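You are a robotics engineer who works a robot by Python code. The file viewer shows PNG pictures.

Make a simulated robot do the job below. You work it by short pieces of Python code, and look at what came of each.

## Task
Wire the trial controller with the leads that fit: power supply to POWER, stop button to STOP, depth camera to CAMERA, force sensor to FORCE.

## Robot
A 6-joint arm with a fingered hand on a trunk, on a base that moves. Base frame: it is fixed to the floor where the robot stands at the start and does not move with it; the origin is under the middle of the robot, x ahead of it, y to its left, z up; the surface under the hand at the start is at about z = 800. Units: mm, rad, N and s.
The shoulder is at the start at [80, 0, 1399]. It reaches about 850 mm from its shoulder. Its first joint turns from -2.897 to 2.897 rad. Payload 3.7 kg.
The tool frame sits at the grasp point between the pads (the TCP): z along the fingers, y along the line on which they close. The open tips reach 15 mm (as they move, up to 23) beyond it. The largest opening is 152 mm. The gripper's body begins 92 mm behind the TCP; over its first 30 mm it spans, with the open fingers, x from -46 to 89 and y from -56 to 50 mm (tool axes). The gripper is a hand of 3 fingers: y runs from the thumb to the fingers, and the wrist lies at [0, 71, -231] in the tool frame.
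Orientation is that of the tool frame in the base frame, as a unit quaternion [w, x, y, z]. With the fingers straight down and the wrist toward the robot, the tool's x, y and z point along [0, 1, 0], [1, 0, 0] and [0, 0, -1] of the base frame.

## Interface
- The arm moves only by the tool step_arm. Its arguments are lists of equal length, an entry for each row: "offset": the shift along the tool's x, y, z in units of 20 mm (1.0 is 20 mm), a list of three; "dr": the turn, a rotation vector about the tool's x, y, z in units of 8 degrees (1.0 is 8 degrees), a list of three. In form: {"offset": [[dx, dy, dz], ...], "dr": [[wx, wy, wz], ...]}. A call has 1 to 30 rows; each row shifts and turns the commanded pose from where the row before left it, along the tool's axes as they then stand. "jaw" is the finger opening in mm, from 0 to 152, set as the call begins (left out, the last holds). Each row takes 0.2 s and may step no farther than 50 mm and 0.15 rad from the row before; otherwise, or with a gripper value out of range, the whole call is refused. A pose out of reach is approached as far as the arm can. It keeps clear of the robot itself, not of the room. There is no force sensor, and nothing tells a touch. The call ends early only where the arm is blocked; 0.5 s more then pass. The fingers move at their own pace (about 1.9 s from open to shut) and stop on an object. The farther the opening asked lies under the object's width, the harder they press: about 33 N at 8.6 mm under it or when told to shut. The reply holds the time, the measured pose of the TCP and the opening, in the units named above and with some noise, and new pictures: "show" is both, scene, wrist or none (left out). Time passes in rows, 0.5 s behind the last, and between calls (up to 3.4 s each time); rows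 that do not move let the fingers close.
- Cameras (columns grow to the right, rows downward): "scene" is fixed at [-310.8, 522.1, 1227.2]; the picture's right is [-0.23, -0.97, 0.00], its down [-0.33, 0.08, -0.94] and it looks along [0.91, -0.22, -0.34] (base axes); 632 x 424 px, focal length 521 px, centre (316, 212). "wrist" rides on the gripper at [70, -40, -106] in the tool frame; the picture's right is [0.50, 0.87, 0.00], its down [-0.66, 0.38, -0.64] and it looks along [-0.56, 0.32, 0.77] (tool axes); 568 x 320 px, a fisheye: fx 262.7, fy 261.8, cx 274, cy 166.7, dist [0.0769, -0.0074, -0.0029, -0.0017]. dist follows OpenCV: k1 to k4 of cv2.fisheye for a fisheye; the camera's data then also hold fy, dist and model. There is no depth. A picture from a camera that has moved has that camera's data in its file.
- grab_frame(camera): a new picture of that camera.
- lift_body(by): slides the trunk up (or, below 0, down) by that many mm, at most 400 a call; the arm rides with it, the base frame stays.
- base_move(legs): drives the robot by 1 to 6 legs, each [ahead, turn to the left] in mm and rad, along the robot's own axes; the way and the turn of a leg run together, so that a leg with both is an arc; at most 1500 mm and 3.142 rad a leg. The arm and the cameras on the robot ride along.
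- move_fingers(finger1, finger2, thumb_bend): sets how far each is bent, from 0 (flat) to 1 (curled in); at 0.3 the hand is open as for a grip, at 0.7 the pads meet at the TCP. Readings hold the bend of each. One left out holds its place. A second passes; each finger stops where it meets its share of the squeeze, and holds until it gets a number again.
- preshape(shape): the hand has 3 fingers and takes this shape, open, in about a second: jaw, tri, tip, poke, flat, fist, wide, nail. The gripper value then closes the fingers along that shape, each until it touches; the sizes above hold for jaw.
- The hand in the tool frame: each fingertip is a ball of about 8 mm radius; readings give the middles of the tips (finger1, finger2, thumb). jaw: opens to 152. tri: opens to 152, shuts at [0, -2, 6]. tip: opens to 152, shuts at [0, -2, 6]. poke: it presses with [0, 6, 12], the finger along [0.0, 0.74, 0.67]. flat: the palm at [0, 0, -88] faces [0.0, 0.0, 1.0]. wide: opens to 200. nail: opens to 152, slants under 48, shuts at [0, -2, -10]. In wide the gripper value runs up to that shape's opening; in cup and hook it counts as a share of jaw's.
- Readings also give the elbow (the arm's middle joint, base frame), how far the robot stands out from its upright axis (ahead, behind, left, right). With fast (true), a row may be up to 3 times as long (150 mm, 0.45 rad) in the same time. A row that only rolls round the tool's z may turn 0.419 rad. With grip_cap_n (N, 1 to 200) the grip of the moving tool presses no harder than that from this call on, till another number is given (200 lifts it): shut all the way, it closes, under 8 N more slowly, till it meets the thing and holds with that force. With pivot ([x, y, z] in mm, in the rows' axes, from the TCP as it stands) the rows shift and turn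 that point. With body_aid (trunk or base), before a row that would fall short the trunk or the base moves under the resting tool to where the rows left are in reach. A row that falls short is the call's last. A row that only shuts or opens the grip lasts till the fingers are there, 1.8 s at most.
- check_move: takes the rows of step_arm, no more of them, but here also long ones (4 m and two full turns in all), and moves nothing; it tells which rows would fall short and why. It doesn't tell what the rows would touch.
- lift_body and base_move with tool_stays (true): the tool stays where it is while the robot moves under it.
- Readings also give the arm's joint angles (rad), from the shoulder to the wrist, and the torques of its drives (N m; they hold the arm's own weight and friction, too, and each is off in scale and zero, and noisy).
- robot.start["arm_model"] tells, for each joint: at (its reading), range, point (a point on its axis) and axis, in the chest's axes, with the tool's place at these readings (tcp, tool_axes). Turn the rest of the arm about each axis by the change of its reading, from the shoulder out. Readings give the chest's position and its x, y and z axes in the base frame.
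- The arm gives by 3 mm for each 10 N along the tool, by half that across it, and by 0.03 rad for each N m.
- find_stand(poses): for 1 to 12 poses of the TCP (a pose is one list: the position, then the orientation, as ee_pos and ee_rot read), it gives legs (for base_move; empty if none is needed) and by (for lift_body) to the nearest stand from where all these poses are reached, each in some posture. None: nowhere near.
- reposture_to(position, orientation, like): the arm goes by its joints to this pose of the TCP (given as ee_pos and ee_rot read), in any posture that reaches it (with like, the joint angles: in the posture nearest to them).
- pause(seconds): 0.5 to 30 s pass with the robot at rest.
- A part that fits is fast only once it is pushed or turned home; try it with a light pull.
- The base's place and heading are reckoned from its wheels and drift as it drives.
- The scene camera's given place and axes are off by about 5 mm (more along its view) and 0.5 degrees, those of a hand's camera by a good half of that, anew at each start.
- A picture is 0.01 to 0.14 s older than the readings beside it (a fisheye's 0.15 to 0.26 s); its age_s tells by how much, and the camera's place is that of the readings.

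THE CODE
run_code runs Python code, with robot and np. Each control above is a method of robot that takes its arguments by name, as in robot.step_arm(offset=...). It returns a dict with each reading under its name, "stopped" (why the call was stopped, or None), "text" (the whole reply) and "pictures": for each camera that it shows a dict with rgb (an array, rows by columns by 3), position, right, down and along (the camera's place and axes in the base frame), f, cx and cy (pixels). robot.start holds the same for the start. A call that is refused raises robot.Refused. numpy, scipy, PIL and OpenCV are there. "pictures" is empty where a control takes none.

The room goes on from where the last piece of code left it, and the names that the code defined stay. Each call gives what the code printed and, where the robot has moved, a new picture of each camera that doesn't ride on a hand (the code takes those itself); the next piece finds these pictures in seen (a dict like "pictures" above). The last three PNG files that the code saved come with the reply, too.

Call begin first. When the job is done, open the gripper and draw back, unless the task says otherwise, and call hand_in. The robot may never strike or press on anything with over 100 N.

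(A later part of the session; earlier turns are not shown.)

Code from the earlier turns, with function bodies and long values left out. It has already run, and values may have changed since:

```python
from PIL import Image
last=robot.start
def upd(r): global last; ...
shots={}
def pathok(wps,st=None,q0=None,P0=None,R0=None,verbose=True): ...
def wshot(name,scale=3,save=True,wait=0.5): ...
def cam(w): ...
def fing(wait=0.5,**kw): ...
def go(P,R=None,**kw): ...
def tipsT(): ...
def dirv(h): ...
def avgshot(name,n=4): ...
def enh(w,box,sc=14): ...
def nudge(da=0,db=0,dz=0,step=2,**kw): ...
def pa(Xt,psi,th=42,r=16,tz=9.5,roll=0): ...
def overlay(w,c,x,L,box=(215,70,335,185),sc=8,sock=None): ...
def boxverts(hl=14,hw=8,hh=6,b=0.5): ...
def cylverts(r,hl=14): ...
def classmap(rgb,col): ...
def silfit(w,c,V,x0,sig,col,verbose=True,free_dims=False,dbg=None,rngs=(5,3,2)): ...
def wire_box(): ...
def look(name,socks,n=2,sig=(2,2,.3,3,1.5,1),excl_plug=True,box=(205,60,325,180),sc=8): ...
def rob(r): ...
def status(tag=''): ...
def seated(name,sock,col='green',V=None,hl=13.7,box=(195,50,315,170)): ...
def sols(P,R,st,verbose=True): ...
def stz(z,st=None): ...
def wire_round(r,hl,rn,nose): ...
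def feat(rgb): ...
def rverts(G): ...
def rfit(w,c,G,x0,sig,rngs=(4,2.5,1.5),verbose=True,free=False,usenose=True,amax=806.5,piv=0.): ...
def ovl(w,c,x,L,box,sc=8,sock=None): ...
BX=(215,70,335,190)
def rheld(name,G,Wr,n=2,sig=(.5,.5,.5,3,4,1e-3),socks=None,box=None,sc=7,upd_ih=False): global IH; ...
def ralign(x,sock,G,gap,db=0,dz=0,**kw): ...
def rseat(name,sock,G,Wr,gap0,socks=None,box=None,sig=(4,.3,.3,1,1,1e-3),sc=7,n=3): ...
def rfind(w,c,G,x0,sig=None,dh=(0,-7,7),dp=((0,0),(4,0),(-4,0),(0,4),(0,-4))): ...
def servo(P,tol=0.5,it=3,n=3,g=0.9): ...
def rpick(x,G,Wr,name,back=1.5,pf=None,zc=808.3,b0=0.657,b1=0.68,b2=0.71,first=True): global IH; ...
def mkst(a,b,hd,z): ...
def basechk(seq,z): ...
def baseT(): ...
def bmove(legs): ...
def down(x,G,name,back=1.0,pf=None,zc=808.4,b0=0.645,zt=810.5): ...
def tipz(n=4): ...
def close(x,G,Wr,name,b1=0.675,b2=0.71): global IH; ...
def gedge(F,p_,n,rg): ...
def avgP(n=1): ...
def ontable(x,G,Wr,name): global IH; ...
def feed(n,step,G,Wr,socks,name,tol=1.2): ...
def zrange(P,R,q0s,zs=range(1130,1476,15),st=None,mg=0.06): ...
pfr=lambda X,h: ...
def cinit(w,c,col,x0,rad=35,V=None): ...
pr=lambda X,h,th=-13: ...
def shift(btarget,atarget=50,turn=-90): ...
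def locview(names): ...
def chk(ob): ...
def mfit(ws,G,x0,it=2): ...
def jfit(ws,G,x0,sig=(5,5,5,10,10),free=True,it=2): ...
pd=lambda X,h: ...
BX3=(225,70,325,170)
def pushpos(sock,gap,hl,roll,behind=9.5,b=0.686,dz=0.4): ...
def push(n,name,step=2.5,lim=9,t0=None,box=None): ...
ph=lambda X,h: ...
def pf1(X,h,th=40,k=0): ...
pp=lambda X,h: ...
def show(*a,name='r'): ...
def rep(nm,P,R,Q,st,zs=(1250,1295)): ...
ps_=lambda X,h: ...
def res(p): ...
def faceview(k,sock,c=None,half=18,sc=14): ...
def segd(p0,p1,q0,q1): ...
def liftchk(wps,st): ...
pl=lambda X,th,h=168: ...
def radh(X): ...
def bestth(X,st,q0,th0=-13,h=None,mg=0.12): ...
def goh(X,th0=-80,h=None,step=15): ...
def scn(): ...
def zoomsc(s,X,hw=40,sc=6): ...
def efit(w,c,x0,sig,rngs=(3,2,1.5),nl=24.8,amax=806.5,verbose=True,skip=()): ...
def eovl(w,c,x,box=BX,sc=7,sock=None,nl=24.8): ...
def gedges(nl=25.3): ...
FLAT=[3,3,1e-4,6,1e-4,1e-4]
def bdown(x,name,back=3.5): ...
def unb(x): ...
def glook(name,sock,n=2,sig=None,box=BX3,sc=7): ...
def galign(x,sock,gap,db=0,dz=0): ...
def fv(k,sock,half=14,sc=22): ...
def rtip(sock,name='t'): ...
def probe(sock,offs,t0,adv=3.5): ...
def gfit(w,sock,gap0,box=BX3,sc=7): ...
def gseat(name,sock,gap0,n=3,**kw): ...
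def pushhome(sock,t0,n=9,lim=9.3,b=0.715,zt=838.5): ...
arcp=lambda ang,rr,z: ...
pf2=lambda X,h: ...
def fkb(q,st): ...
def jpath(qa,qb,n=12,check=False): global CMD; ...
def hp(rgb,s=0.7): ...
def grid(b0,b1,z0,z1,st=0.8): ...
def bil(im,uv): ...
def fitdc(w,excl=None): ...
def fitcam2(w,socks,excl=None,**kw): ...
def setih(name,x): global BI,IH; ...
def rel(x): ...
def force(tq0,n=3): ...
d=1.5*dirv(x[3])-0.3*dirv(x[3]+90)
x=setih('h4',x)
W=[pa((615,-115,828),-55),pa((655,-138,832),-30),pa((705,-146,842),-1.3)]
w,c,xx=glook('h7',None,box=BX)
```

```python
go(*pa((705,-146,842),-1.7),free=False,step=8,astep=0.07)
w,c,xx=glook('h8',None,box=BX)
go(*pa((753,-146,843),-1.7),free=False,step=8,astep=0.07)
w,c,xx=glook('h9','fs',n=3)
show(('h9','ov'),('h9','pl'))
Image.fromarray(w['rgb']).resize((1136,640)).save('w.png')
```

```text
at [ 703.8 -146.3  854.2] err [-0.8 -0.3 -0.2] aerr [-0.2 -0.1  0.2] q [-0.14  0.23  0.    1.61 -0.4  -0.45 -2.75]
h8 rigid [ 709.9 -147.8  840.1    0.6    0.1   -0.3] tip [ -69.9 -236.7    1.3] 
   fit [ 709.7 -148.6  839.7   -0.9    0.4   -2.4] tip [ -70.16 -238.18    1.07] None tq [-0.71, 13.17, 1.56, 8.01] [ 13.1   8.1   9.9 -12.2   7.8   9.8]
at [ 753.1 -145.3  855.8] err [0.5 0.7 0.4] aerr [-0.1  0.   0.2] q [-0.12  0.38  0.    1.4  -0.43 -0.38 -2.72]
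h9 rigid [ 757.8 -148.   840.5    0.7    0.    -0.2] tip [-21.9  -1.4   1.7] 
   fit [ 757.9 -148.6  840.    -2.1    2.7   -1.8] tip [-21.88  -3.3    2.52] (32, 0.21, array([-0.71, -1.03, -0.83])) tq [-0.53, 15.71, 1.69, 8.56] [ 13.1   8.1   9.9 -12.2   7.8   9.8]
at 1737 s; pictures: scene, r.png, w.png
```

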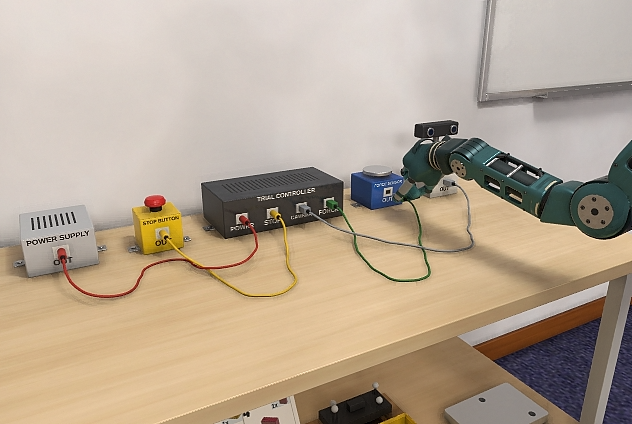

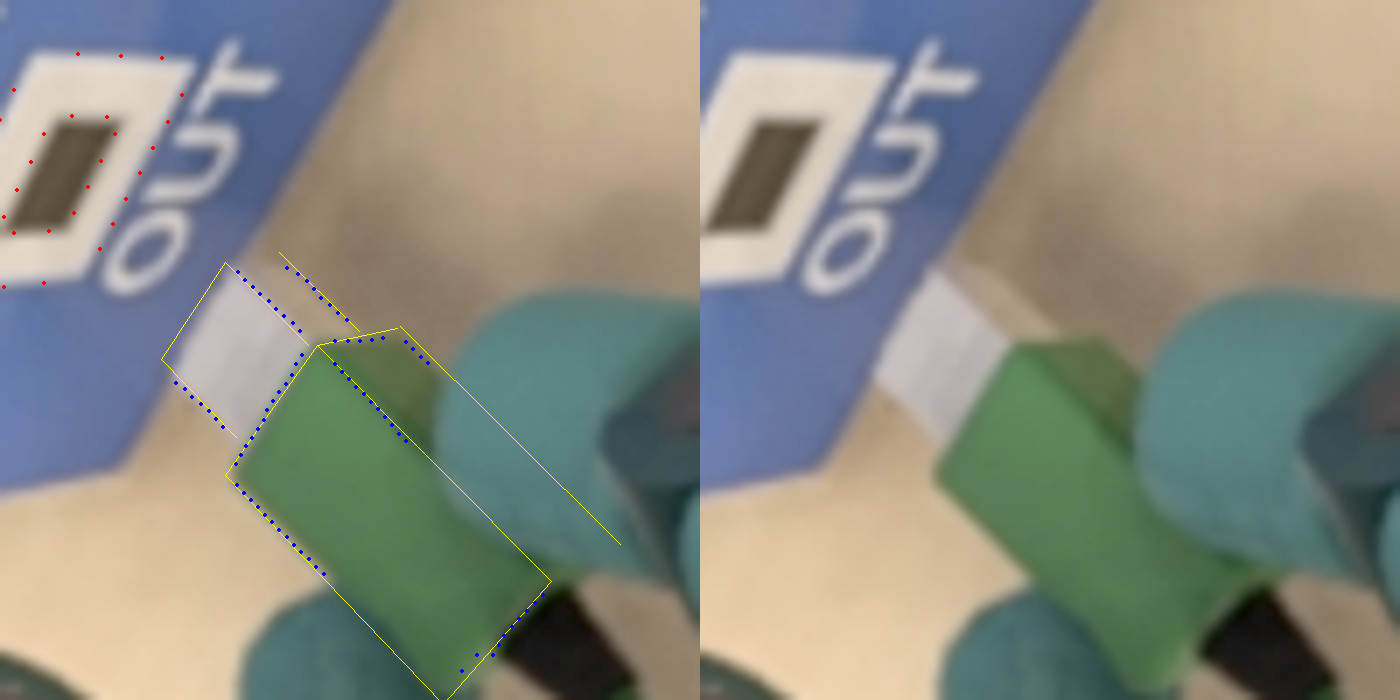

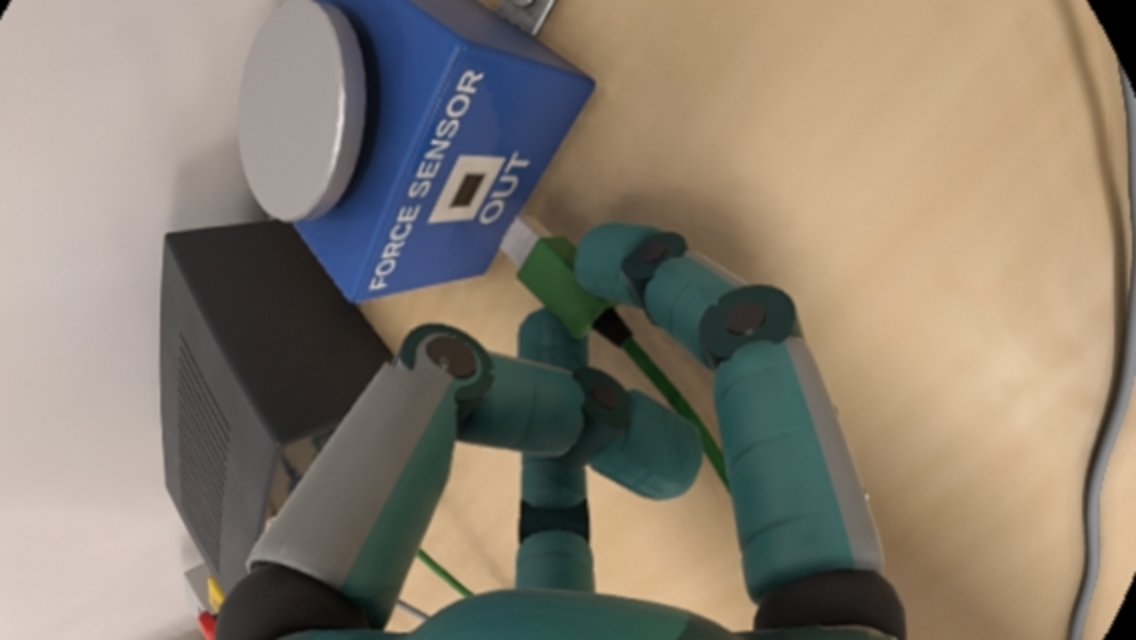

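```python
t=rtip('fs');print(t)
nudge(-5-t[0],-0.8-t[1],2.2-t[2],step=4)
t=rtip('fs');print(t)
nudge(0.9*(-2.8-t[0]),0.9*(-0.8-t[1]),0.9*(2.2-t[2]))
t=rtip('fs');print(t)
TQ0=np.mean([upd(robot.pause(seconds=0.5))['joint torques'] for k in range(3)],0);t0=TQ0[1];print(TQ0)
for i in range(3):
    nudge(1.4)
    t=rtip('fs','p%d'%i);print(t.round(2),'dT',round(last['joint torques'][1]-t0,2),last['joint torques'])
    shots['p%d'%i]['fv']=fv('p%d'%i,'fs')
    if last['joint torques'][1]-t0>1.6: break
show(*[('p%d'%k,'fv') for k in range(i+1)])
show(('p%d'%i,'pl'),name='s')
```

```text
[-22.05  -1.33   1.6 ]
[-4.7  -0.93  1.23]
[-3.01 -0.49  2.38]
[-0.66 17.41  1.24  8.36 -0.08  0.63 -0.04]
[-1.63 -0.13  1.83] dT -0.11 [-0.56, 17.3, 1.25, 8.28, -0.08, 0.63, -0.04]
[-0.84 -0.64  2.01] dT 0.31 [-0.57, 17.72, 1.54, 8.46, -0.07, 0.62, -0.01]
[ 0.51 -0.3   2.  ] dT -0.02 [-0.39, 17.39, 1.32, 8.16, -0.13, 0.62, -0.09]
at 1745 s; pictures: scene, r.png, s.png
```

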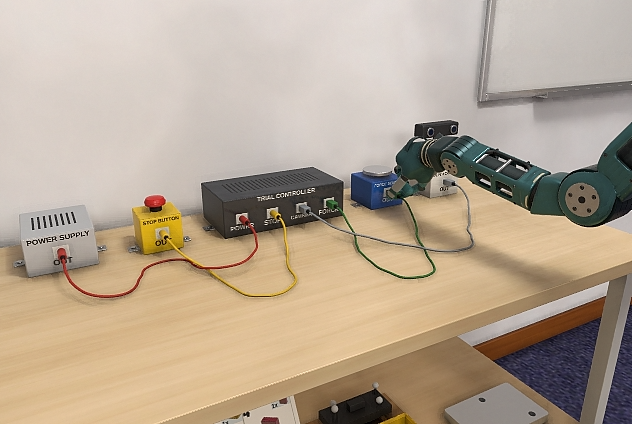

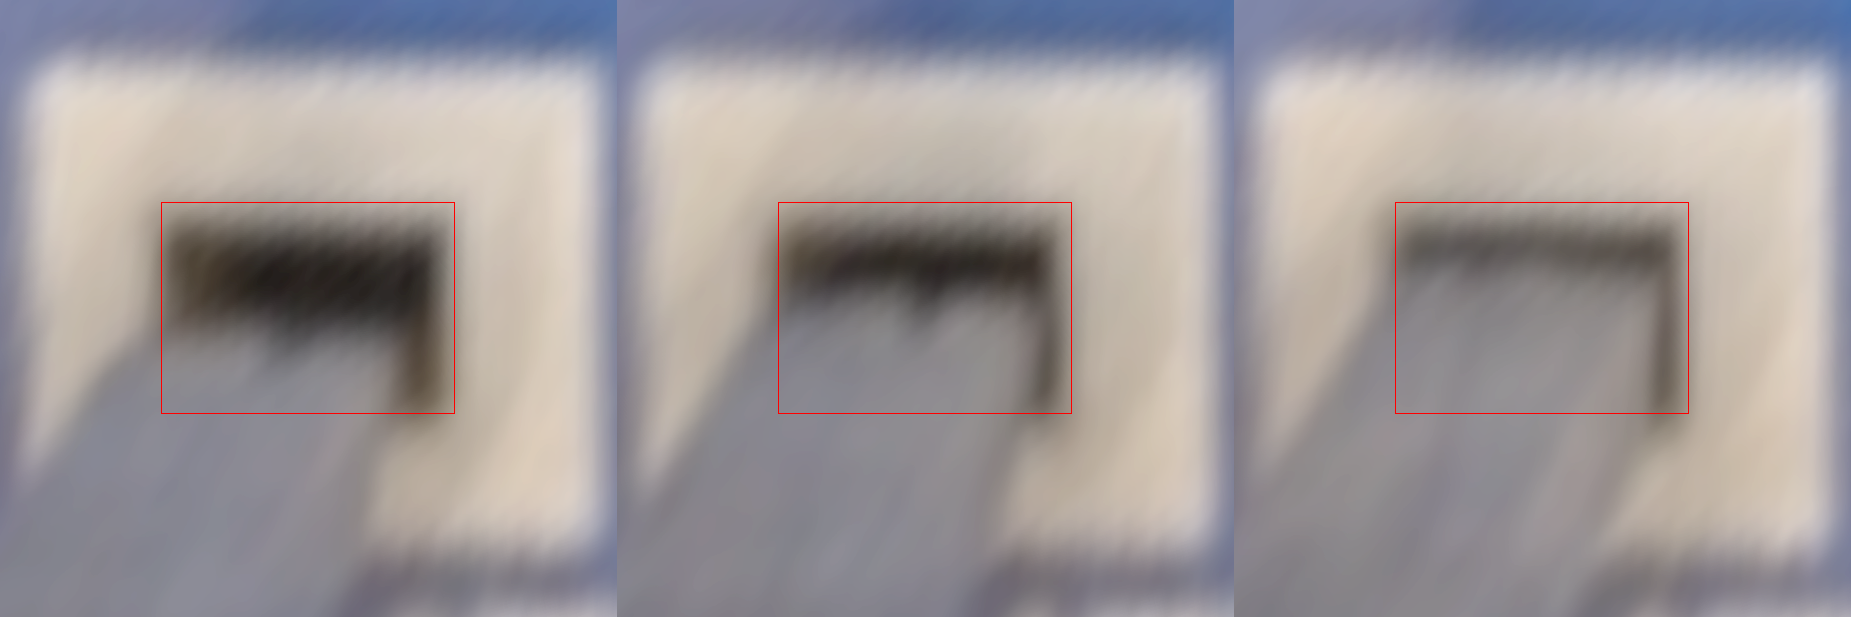

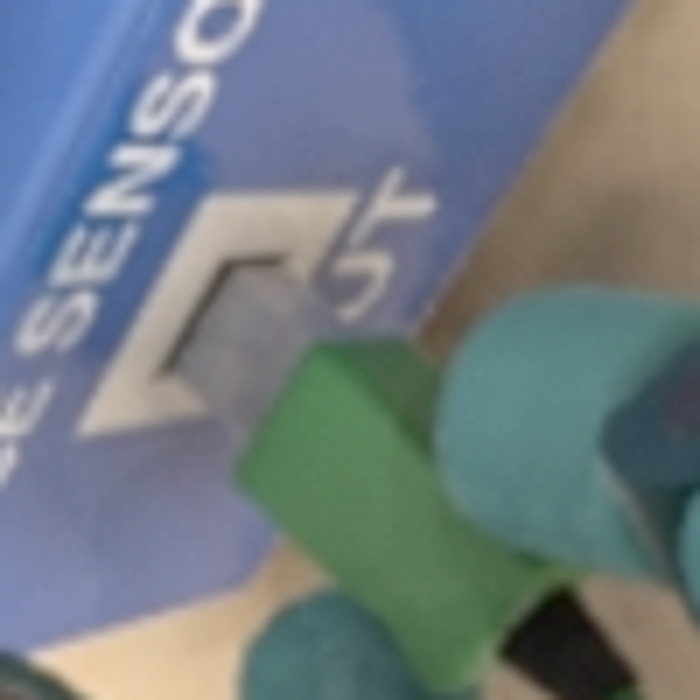

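```python
nudge(1.6,0,0.3)
t=rtip('fs','f0');d=last['joint torques'][1]-t0;print(t.round(2),round(d,2))
nudge(1.6,0,0.1)
t=rtip('fs','f1');d=last['joint torques'][1]-t0;print(t.round(2),round(d,2))
i=1
if t[0]>2.4:
  for i in range(2,8):
    nudge(2.2,0,0.0)
    t=rtip('fs','f%d'%i);d=last['joint torques'][1]-t0
    print(t.round(2),'dT',round(d,2),last['joint torques'],np.array(last['fingertips'])[:2].ravel())
    if d>5.5: break
force(TQ0,2)
show(('f1','pl'),('f%d'%i,'pl'))
```

```text
[ 1.87 -0.82  3.65] 0.19
[ 2.83 -0.54  4.18] 2.04
[ 4.6  -0.07  3.16] dT 3.0 [-0.67, 20.41, 1.28, 9.04, -0.09, 1.12, -0.01] [ 13.1   8.1   9.9 -13.1   8.3   8. ]
[ 6.45 -0.65  3.72] dT 2.98 [-0.19, 20.39, 1.58, 9.32, -0.16, 1.08, -0.03] [ 13.1   8.1   9.9 -13.1   8.3   8. ]
[ 7.51 -0.55  2.96] dT 3.99 [0.25, 21.4, 1.3, 9.18, -0.2, 1.2, -0.03] [ 13.1   8.1   9.9 -13.1   8.3   8. ]
[ 8.55 -0.31  2.49] dT 4.3 [-0.11, 21.71, 1.48, 8.7, -0.16, 1.32, -0.02] [ 13.1   8.1   9.9 -13.1   8.3   8. ]
[10.26 -0.32  3.3 ] dT 5.66 [-0.2, 23.07, 1.59, 9.81, -0.26, 1.48, 0.01] [ 13.1   8.1   9.9 -13.1   8.3   8. ]
dtq [ 0.78  5.14  0.11  1.   -0.18  0.81  0.02] F(T) [ 7.8 -0.5  0.1] res [ 0.06  1.84  0.11 -0.09  0.03 -0.13  0.05]
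at 1754 s; pictures: scene, r.png
```

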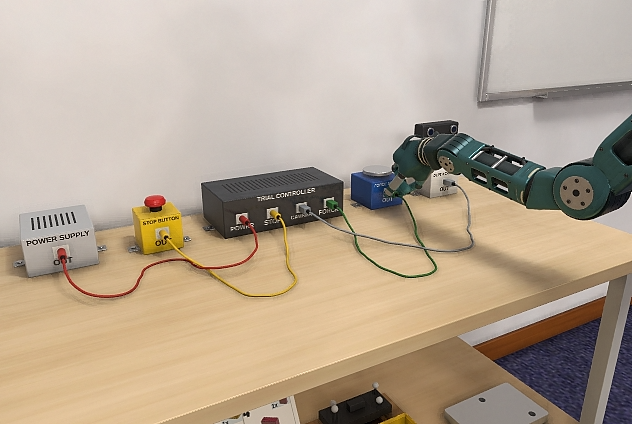

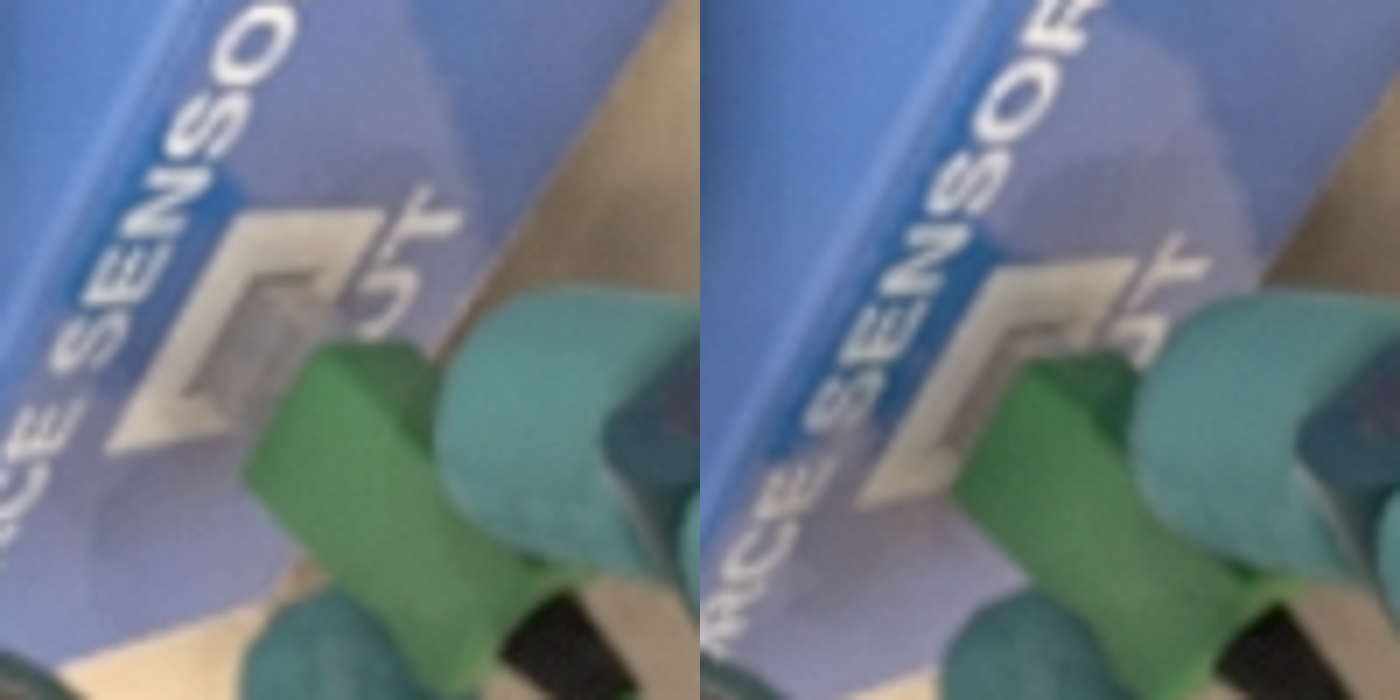

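```python
nudge(2,0,0)
t=rtip('fs','f7');print(t,last['joint torques'][1]-t0)
nudge(-3,0,-0.6);status()
fing(finger1=0.6,finger2=0.6);status()
w,c,xs=gseat('g0','fs',4.5)
show(('g0','ov'),('g0','pl'))
```

```text
[12.19 -0.1   2.83] 5.739999999999998
 tcp [ 786.7 -144.8  856.9] cmd [ 788.7 -145.3  856.7] tips [ 786.9 -158.   844.1  786.2 -131.7  845.4] tq [-0.06, 20.36, 1.57, 9.52, -0.29, 1.06, -0.07]
bend [0.6, 0.6, 1.0] tips [[22.8, 13.4, 7.2], [-24.0, 14.0, 5.5], [0.0, 29.0, -40.2]] r [26.45 27.78 29.  ]
 tcp [ 787.4 -145.1  856.6] cmd [ 788.7 -145.3  856.7] tips [ 781.7 -167.9  842.4  781.2 -121.   843. ] tq [-0.51, 17.93, 1.66, 8.26, -0.05, 0.61, -0.05]
(13, 0.09, array([-0.15, -0.74, -0.51])) gap 4.35 [-17.9   0.3   0. ] [-0.  0. -0.]
at 1758 s; pictures: scene, r.png
```

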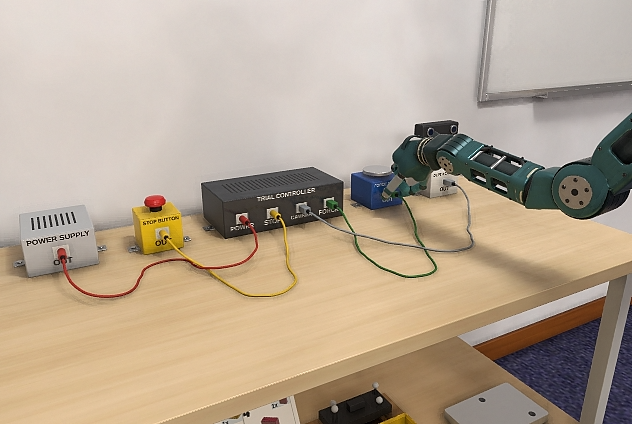

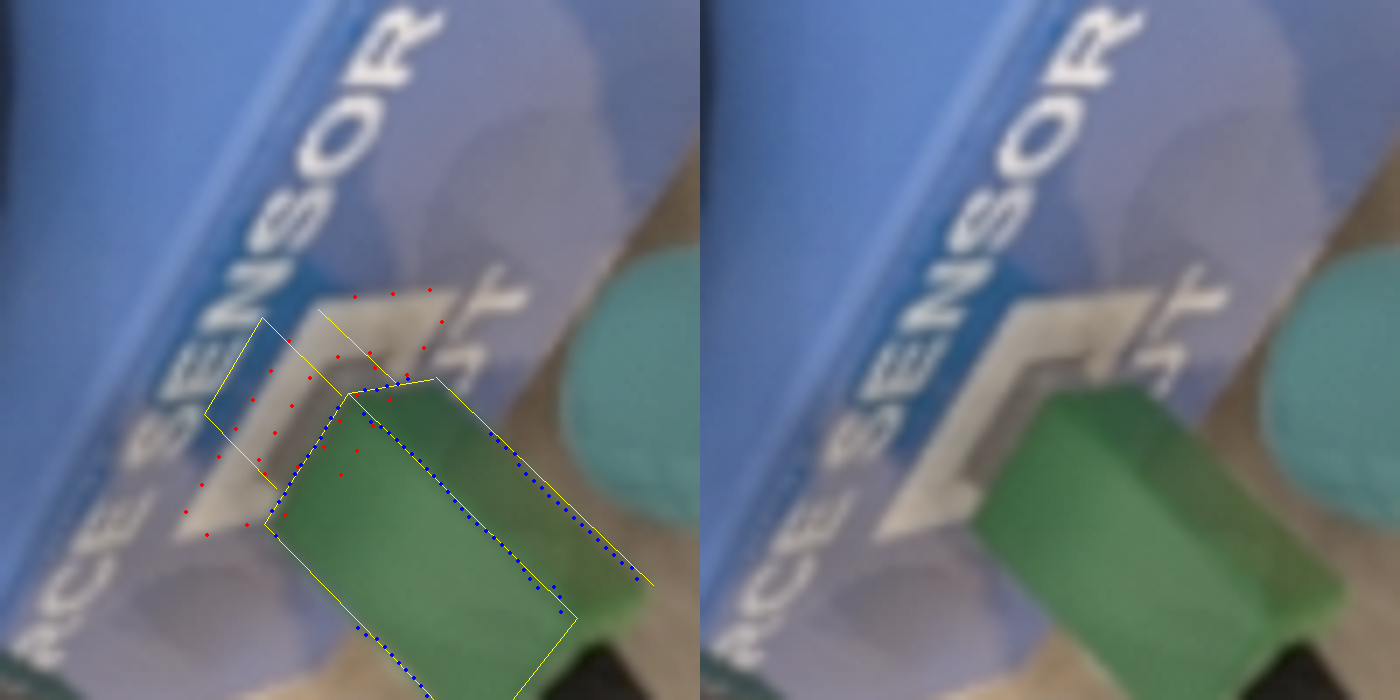

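```python
gap=4.4
P,R=pa((807.4-gap-27.2-10.5,-145.6,839.2),0,r=11,tz=6)
nudge(-14,0,0,step=5)
go(P,R,free=False,step=3)
print(servo(P));status()
TQ0=np.mean([upd(robot.pause(seconds=0.5))['joint torques'] for k in range(3)],0);t0=TQ0[1];print(TQ0)
w=wshot('g1',save=False,wait=0.5);w['pl']=enh(w,(200,30,360,190),5)
fing(finger1=0.695,finger2=0.695);status()
w=wshot('g2',save=False,wait=0.5);w['pl']=enh(w,(200,30,360,190),5)
force(TQ0,2)
show(('g1','pl'),('g2','pl'))
```

```text
at [ 763.9 -146.2  847.8] err [-1.5 -0.6  0.5] aerr [-0.1  0.   0.1] q [-0.11  0.41  0.    1.31 -0.38 -0.32 -2.77]
[ 0.15  0.98 -1.46]
 tcp [ 766.8 -144.6  846.8] cmd [ 766.2 -144.7  846.8] tips [ 761.7 -167.4  832.5  760.  -120.6  833.3] tq [-0.89, 16.27, 1.52, 8.77, -0.12, 0.61, 0.04]
[-0.6  16.85  1.41  8.21 -0.06  0.63 -0.01]
bend [0.69, 0.69, 1.0] tips [[8.6, 4.9, 5.6], [-9.0, 5.3, 7.3], [0.1, 28.4, -40.9]] r [ 9.9  10.44 28.4 ]
 tcp [ 766.4 -144.7  846.4] cmd [ 766.2 -144.7  846.8] tips [ 766.5 -153.3  839.   767.4 -135.7  837.4] tq [-0.38, 18.28, 1.49, 8.51, -0.11, 0.9, -0.02]
dtq [ 0.14  1.54  0.01  0.64 -0.04  0.28 -0.02] F(T) [ 0.9 -0.1  1.1] res [ 0.    0.46  0.01  0.01  0.02 -0.03 -0.01]
at 1769 s; pictures: scene, r.png
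```

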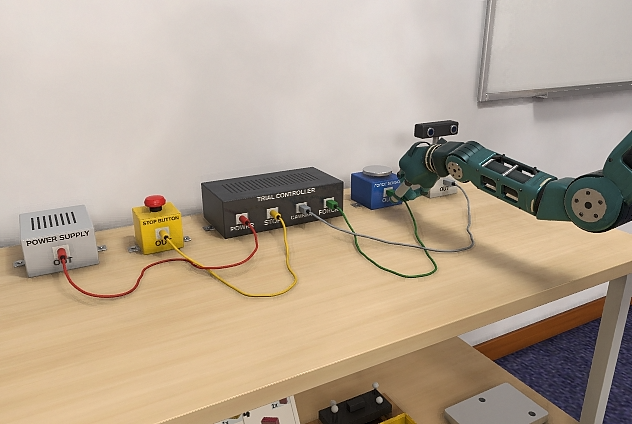

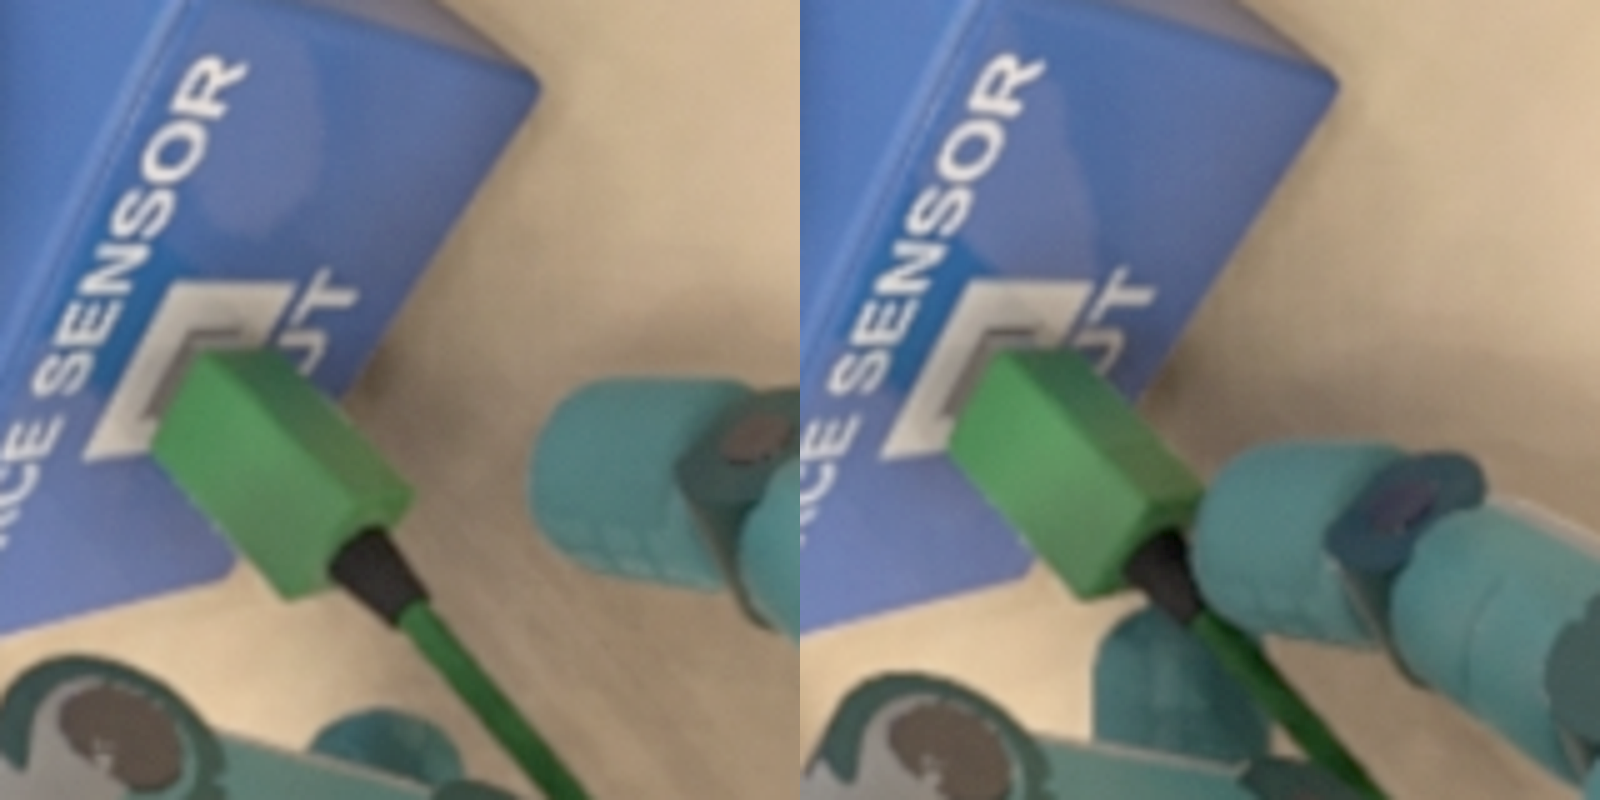

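```python
fing(finger1=0.712,finger2=0.712,wait=0);status()
F=force(TQ0,1)
for i in range(9):
    nudge(2.0,np.clip(-0.15*F[1],-.4,.4),np.clip(0.3-0.2*F[2],-0.7,0.5),step=3);F=force(TQ0,1);status()
    if F[0]>22 or abs(last['fingertips'][0][0]-last['fingertips'][1][0])>22.5: break
w=wshot('g5',save=False,wait=0.5);w['pl']=enh(w,(200,30,360,190),5)
show(('g2','pl'),('g5','pl'))
```

```text
bend [0.69, 0.69, 1.0] tips [[7.8, 5.3, 6.2], [-7.6, 4.6, 5.7], [-0.4, 28.7, -38.8]] r [ 9.43  8.88 28.7 ]
 tcp [ 766.2 -144.8  846.4] cmd [ 766.2 -144.7  846.8] tips [ 766.4 -152.6  838.3  766.6 -137.2  839.1] tq [-0.59, 19.3, 1.74, 8.87, -0.18, 1.12, 0.0]
dtq [-0.02  2.52  0.23  1.14  0.    0.44 -0.01] F(T) [0.6 0.1 2.2] res [ 0.01  0.85  0.23  0.03  0.05 -0.06 -0.02]
dtq [ 0.09  3.57  0.15  0.78 -0.07  0.61  0.01] F(T) [5.3 0.1 0.2] res [-0.15  1.17  0.15  0.    0.01 -0.09  0.  ]
 tcp [ 765.2 -145.5  846. ] cmd [ 768.2 -144.7  846.7] tips [ 765.4 -153.4  837.9  765.  -136.5  838.7] tq [-0.51, 20.42, 1.56, 8.99, -0.13, 1.24, 0.0]
dtq [ 0.15  6.11 -0.02  1.99 -0.11  1.01 -0.  ] F(T) [ 5.1 -0.   2.8] res [-0.14  2.13 -0.02  0.01  0.05 -0.16 -0.  ]
 tcp [ 765.8 -144.4  847.1] cmd [ 770.2 -144.7  846.9] tips [ 765.9 -152.2  839.   765.6 -135.3  839.8] tq [-0.45, 22.96, 1.39, 10.2, -0.17, 1.64, -0.01]
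dtq [ 0.04  6.83 -0.13  1.93 -0.26  1.14  0.01] F(T) [ 7.4 -0.3  2.2] res [-0.53  2.28 -0.13 -0.07 -0.04 -0.17  0.04]
 tcp [ 767.5 -144.5  845.1] cmd [ 772.2 -144.7  846.7] tips [ 767.7 -152.3  837.   767.7 -136.3  837.5] tq [-0.56, 23.68, 1.28, 10.14, -0.32, 1.77, 0.0]
dtq [ 0.45  7.84  0.08  2.98 -0.21  1.43  0.01] F(T) [ 6.1 -0.3  4.6] res [-0.04  2.29  0.08  0.03  0.04 -0.17  0.03]
 tcp [ 767.8 -144.7  844.9] cmd [ 774.2 -144.7  846.5] tips [ 768.6 -152.3  836.8  768.  -136.5  837.3] tq [-0.15, 24.69, 1.49, 11.19, -0.27, 2.06, 0.0]
dtq [ 0.66  8.48 -0.24  2.94 -0.19  1.38 -0.03] F(T) [ 6.8 -0.4  4.3] res [ 0.03  2.88 -0.24  0.05  0.09 -0.22  0.01]
 tcp [ 770.9 -144.9  844. ] cmd [ 776.2 -144.7  845.9] tips [ 771.9 -153.6  836.7  771.1 -136.8  836.4] tq [0.06, 25.33, 1.17, 11.15, -0.25, 2.01, -0.04]
dtq [ 0.15  8.5   0.2   2.71 -0.12  1.48  0.02] F(T) [8.5 0.2 3.3] res [-0.17  2.72  0.2   0.    0.07 -0.2   0.  ]
 tcp [ 772.  -144.4  844.8] cmd [ 778.2 -144.6  845.4] tips [ 773.  -153.   837.5  772.2 -136.2  837.2] tq [-0.45, 25.35, 1.61, 10.92, -0.18, 2.11, 0.01]
dtq [ 0.06  9.62  0.01  3.76 -0.08  1.66  0.02] F(T) [5.5 0.3 6.4] res [-0.04  3.11  0.01  0.01  0.12 -0.23 -0.01]
 tcp [ 773.5 -144.1  842.1] cmd [ 780.2 -144.6  845. ] tips [ 772.2 -151.9  835.1  773.7 -135.9  834.5] tq [-0.54, 26.47, 1.42, 11.97, -0.14, 2.29, 0.01]
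dtq [ 0.15 11.7   0.07  3.82 -0.14  1.97  0.11] F(T) [10.6  0.5  4.9] res [-0.09  3.92  0.07  0.02  0.07 -0.3   0.06]
 tcp [ 773.3 -144.3  842. ] cmd [ 782.2 -144.7  844.3] tips [ 775.1 -152.6  835.3  773.5 -136.2  834.4] tq [-0.45, 28.55, 1.48, 12.03, -0.2, 2.6, 0.1]
dtq [ 0.65 14.23 -0.11  3.82 -0.15  2.37  0.09] F(T) [17.7  0.3  2.8] res [-0.01  4.8  -0.11  0.01  0.14 -0.36  0.05]
 tcp [ 773.7 -146.   842.6] cmd [ 784.2 -144.7  843.6] tips [ 775.5 -154.2  835.8  773.9 -137.8  835. ] tq [0.05, 31.08, 1.3, 12.03, -0.21, 3.0, 0.08]
at 1781 s; pictures: scene, r.png
```

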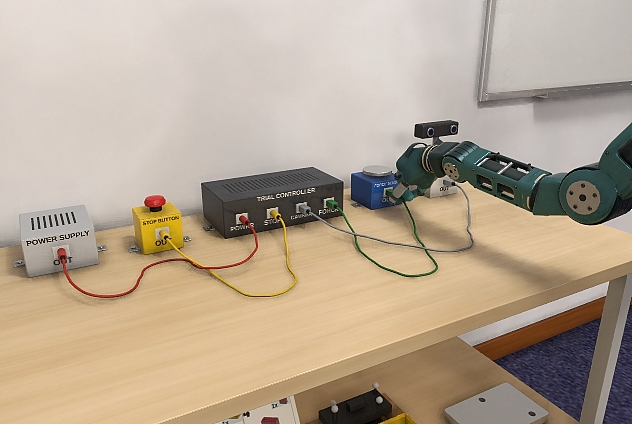

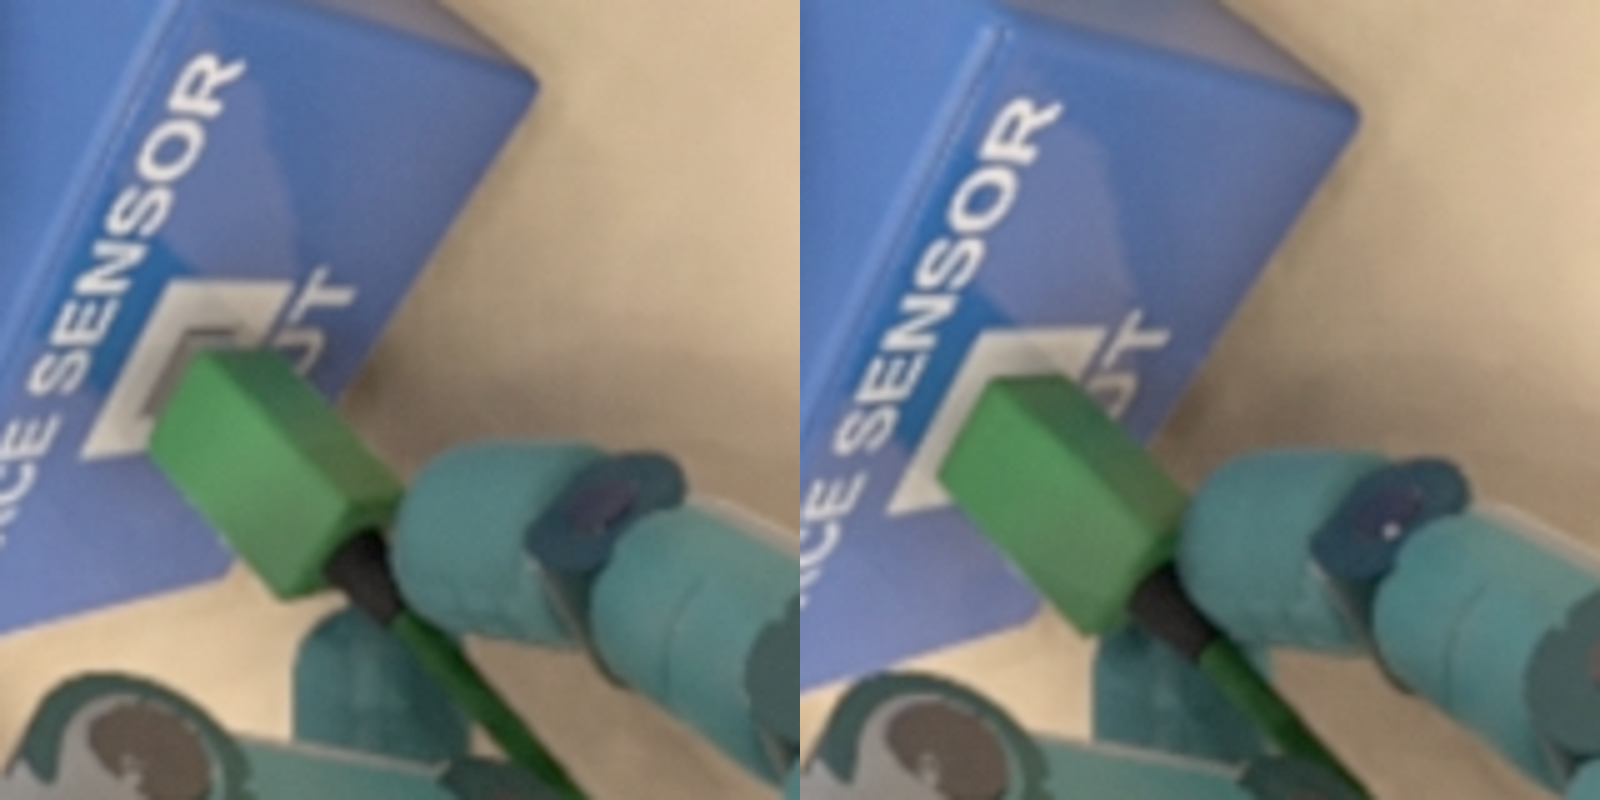

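```python
nudge(-7,0,0.3,step=3);status()
nudge(-7,0,0,step=3);status()
fing(finger1=0.58,finger2=0.58);status()
nudge(2,0,8,step=3)
w,c,xs=gseat('g7','fs',0.5)
show(('g7','ov'),('g7','pl'))
```

```text
tcp [ 773.6 -144.8  842.7] cmd [ 777.2 -144.7  843.9] tips [ 774.7 -151.8  835.4  773.8 -136.6  835.1] tq [-0.81, 23.89, 1.57, 11.24, -0.17, 1.86, 0.04]
 tcp [ 769.7 -144.3  843.8] cmd [ 770.2 -144.7  843.9] tips [ 769.3 -151.2  837.7  770.  -137.6  837.2] tq [-0.05, 20.3, 1.61, 10.9, -0.06, 1.25, -0.08]
bend [0.57, 0.57, 1.0] tips [[28.9, 15.9, 6.4], [-28.7, 16.3, 5.6], [-0.1, 29.7, -39.5]] r [32.99 33.01 29.7 ]
 tcp [ 769.7 -144.4  844.3] cmd [ 770.2 -144.7  843.9] tips [ 762.2 -173.3  828.9  761.4 -115.7  829.2] tq [-0.5, 17.31, 1.61, 8.21, -0.07, 0.64, -0.03]
(9, 0.06, array([ 0.01, -0.65, -0.41])) gap 0.21 [-13.8   0.2   0. ] [ 0.  0. -0.]
at 1787 s; pictures: scene, r.png
```

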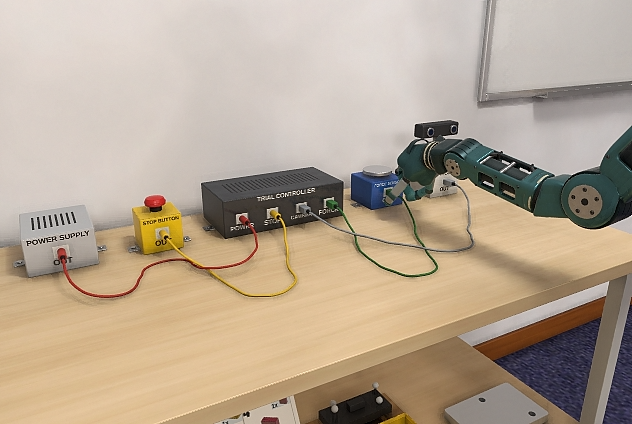

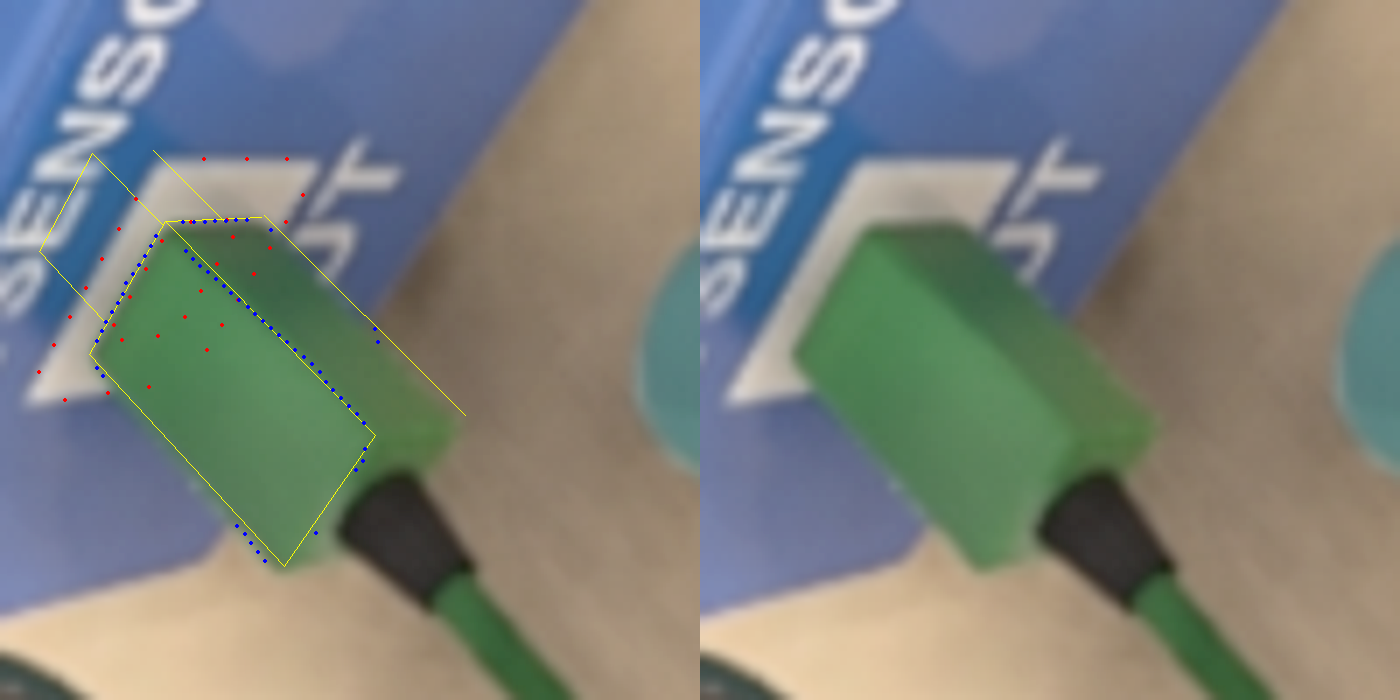

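```python
fing(finger1=0.615,finger2=0.615,wait=0)
P,R=pa((787,-145.6,842.5),0)
go(P,R,free=False,step=4);print(servo(P,it=2,tol=.7))
fing(finger1=0.64,finger2=0.64);status()
TQ0=np.mean([upd(robot.pause(seconds=0.5))['joint torques'] for k in range(3)],0);print(TQ0)
fing(finger1=0.70,finger2=0.70);status();force(TQ0,2)
for i in range(5):
    nudge(-1.2,0,0);d=last['joint torques'][1]-TQ0[1];status()
    if d<-2.0: break
force(TQ0,2)
w=avgshot('g8',2);w['pl']=enh(w,BX3,7)
nudge(1.2*(i+1)*0.6,0,0)
fing(finger1=0.58,finger2=0.58);status()
nudge(-12,0,0,step=4)
w,c,xs=gseat('g9','fs',0.5)
show(('g8','pl'),('g9','ov'))
```

```text
bend [0.61, 0.61, 1.0] tips [[22.3, 12.3, 5.8], [-22.0, 13.3, 6.5], [-0.1, 29.7, -39.5]] r [25.47 25.71 29.7 ]
at [ 787.  -146.2  855. ] err [ 0.4 -0.6  0.1] aerr [ 0.  -0.1  0.1] q [-0.1   0.49  0.    1.22 -0.38 -0.29 -2.76]
[-0.42  0.56 -0.19]
bend [0.64, 0.64, 1.0] tips [[17.0, 10.5, 6.5], [-16.9, 9.9, 6.1], [-0.1, 29.7, -39.5]] r [19.98 19.59 29.7 ]
 tcp [ 786.9 -146.1  855. ] cmd [ 786.6 -145.6  854.9] tips [ 783.6 -163.2  843.2  783.7 -129.3  843.8] tq [-0.68, 18.01, 1.29, 8.11, -0.04, 0.62, -0.07]
[-0.6  17.91  1.57  8.33 -0.07  0.62 -0.01]
bend [0.65, 0.64, 1.0] tips [[14.1, 7.7, 9.9], [-13.9, 8.1, 11.2], [-0.1, 29.7, -39.5]] r [16.07 16.09 29.7 ]
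 tcp [ 783.8 -146.4  856.2] cmd [ 786.6 -145.6  854.9] tips [ 784.7 -160.4  843.7  785.2 -132.4  842.5] tq [-0.32, 19.46, 1.92, 7.87, -0.15, 0.85, -0.08]
dtq [ 0.26  1.3  -0.17 -0.12 -0.08  0.26 -0.06] F(T) [ 4.6 -0.3 -1.5] res [-0.16  0.36 -0.17 -0.05  0.01 -0.02 -0.03]
 tcp [ 783.4 -146.4  856.2] cmd [ 785.4 -145.6  854.9] tips [ 784.4 -160.5  843.7  785.  -132.5  842.4] tq [-0.39, 18.31, 1.53, 7.61, -0.19, 0.76, -0.04]
 tcp [ 783.2 -146.3  856.3] cmd [ 784.2 -145.6  854.9] tips [ 784.2 -160.5  843.8  784.8 -132.5  842.5] tq [-0.71, 17.28, 1.25, 7.88, -0.12, 0.47, 0.01]
 tcp [ 783.4 -145.2  855.8] cmd [ 783.  -145.6  854.9] tips [ 784.4 -159.4  843.3  785.  -131.4  842. ] tq [-0.79, 14.89, 1.52, 7.48, 0.02, 0.1, -0.11]
dtq [ 0.22 -3.23 -0.18 -1.81 -0.   -0.55 -0.07] F(T) [ 2.  -0.3 -4.4] res [-0.11 -1.15 -0.18  0.   -0.02  0.09 -0.04]
bend [0.57, 0.57, 1.0] tips [[27.9, 15.9, 7.2], [-28.2, 16.7, 5.5], [-0.1, 29.7, -39.5]] r [32.11 32.77 29.7 ]
 tcp [ 783.9 -145.2  853.9] cmd [ 785.1 -145.6  854.9] tips [ 777.  -173.1  837.9  775.1 -117.   838.6] tq [-0.61, 17.69, 1.35, 8.51, -0.01, 0.65, -0.04]
(9, 0.07, array([ 0.47, -0.92, -0.42])) gap 0.77 [-14.4  -0.2  -0. ] [0. 0. 0.]
at 1802 s; pictures: scene, r.png
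```

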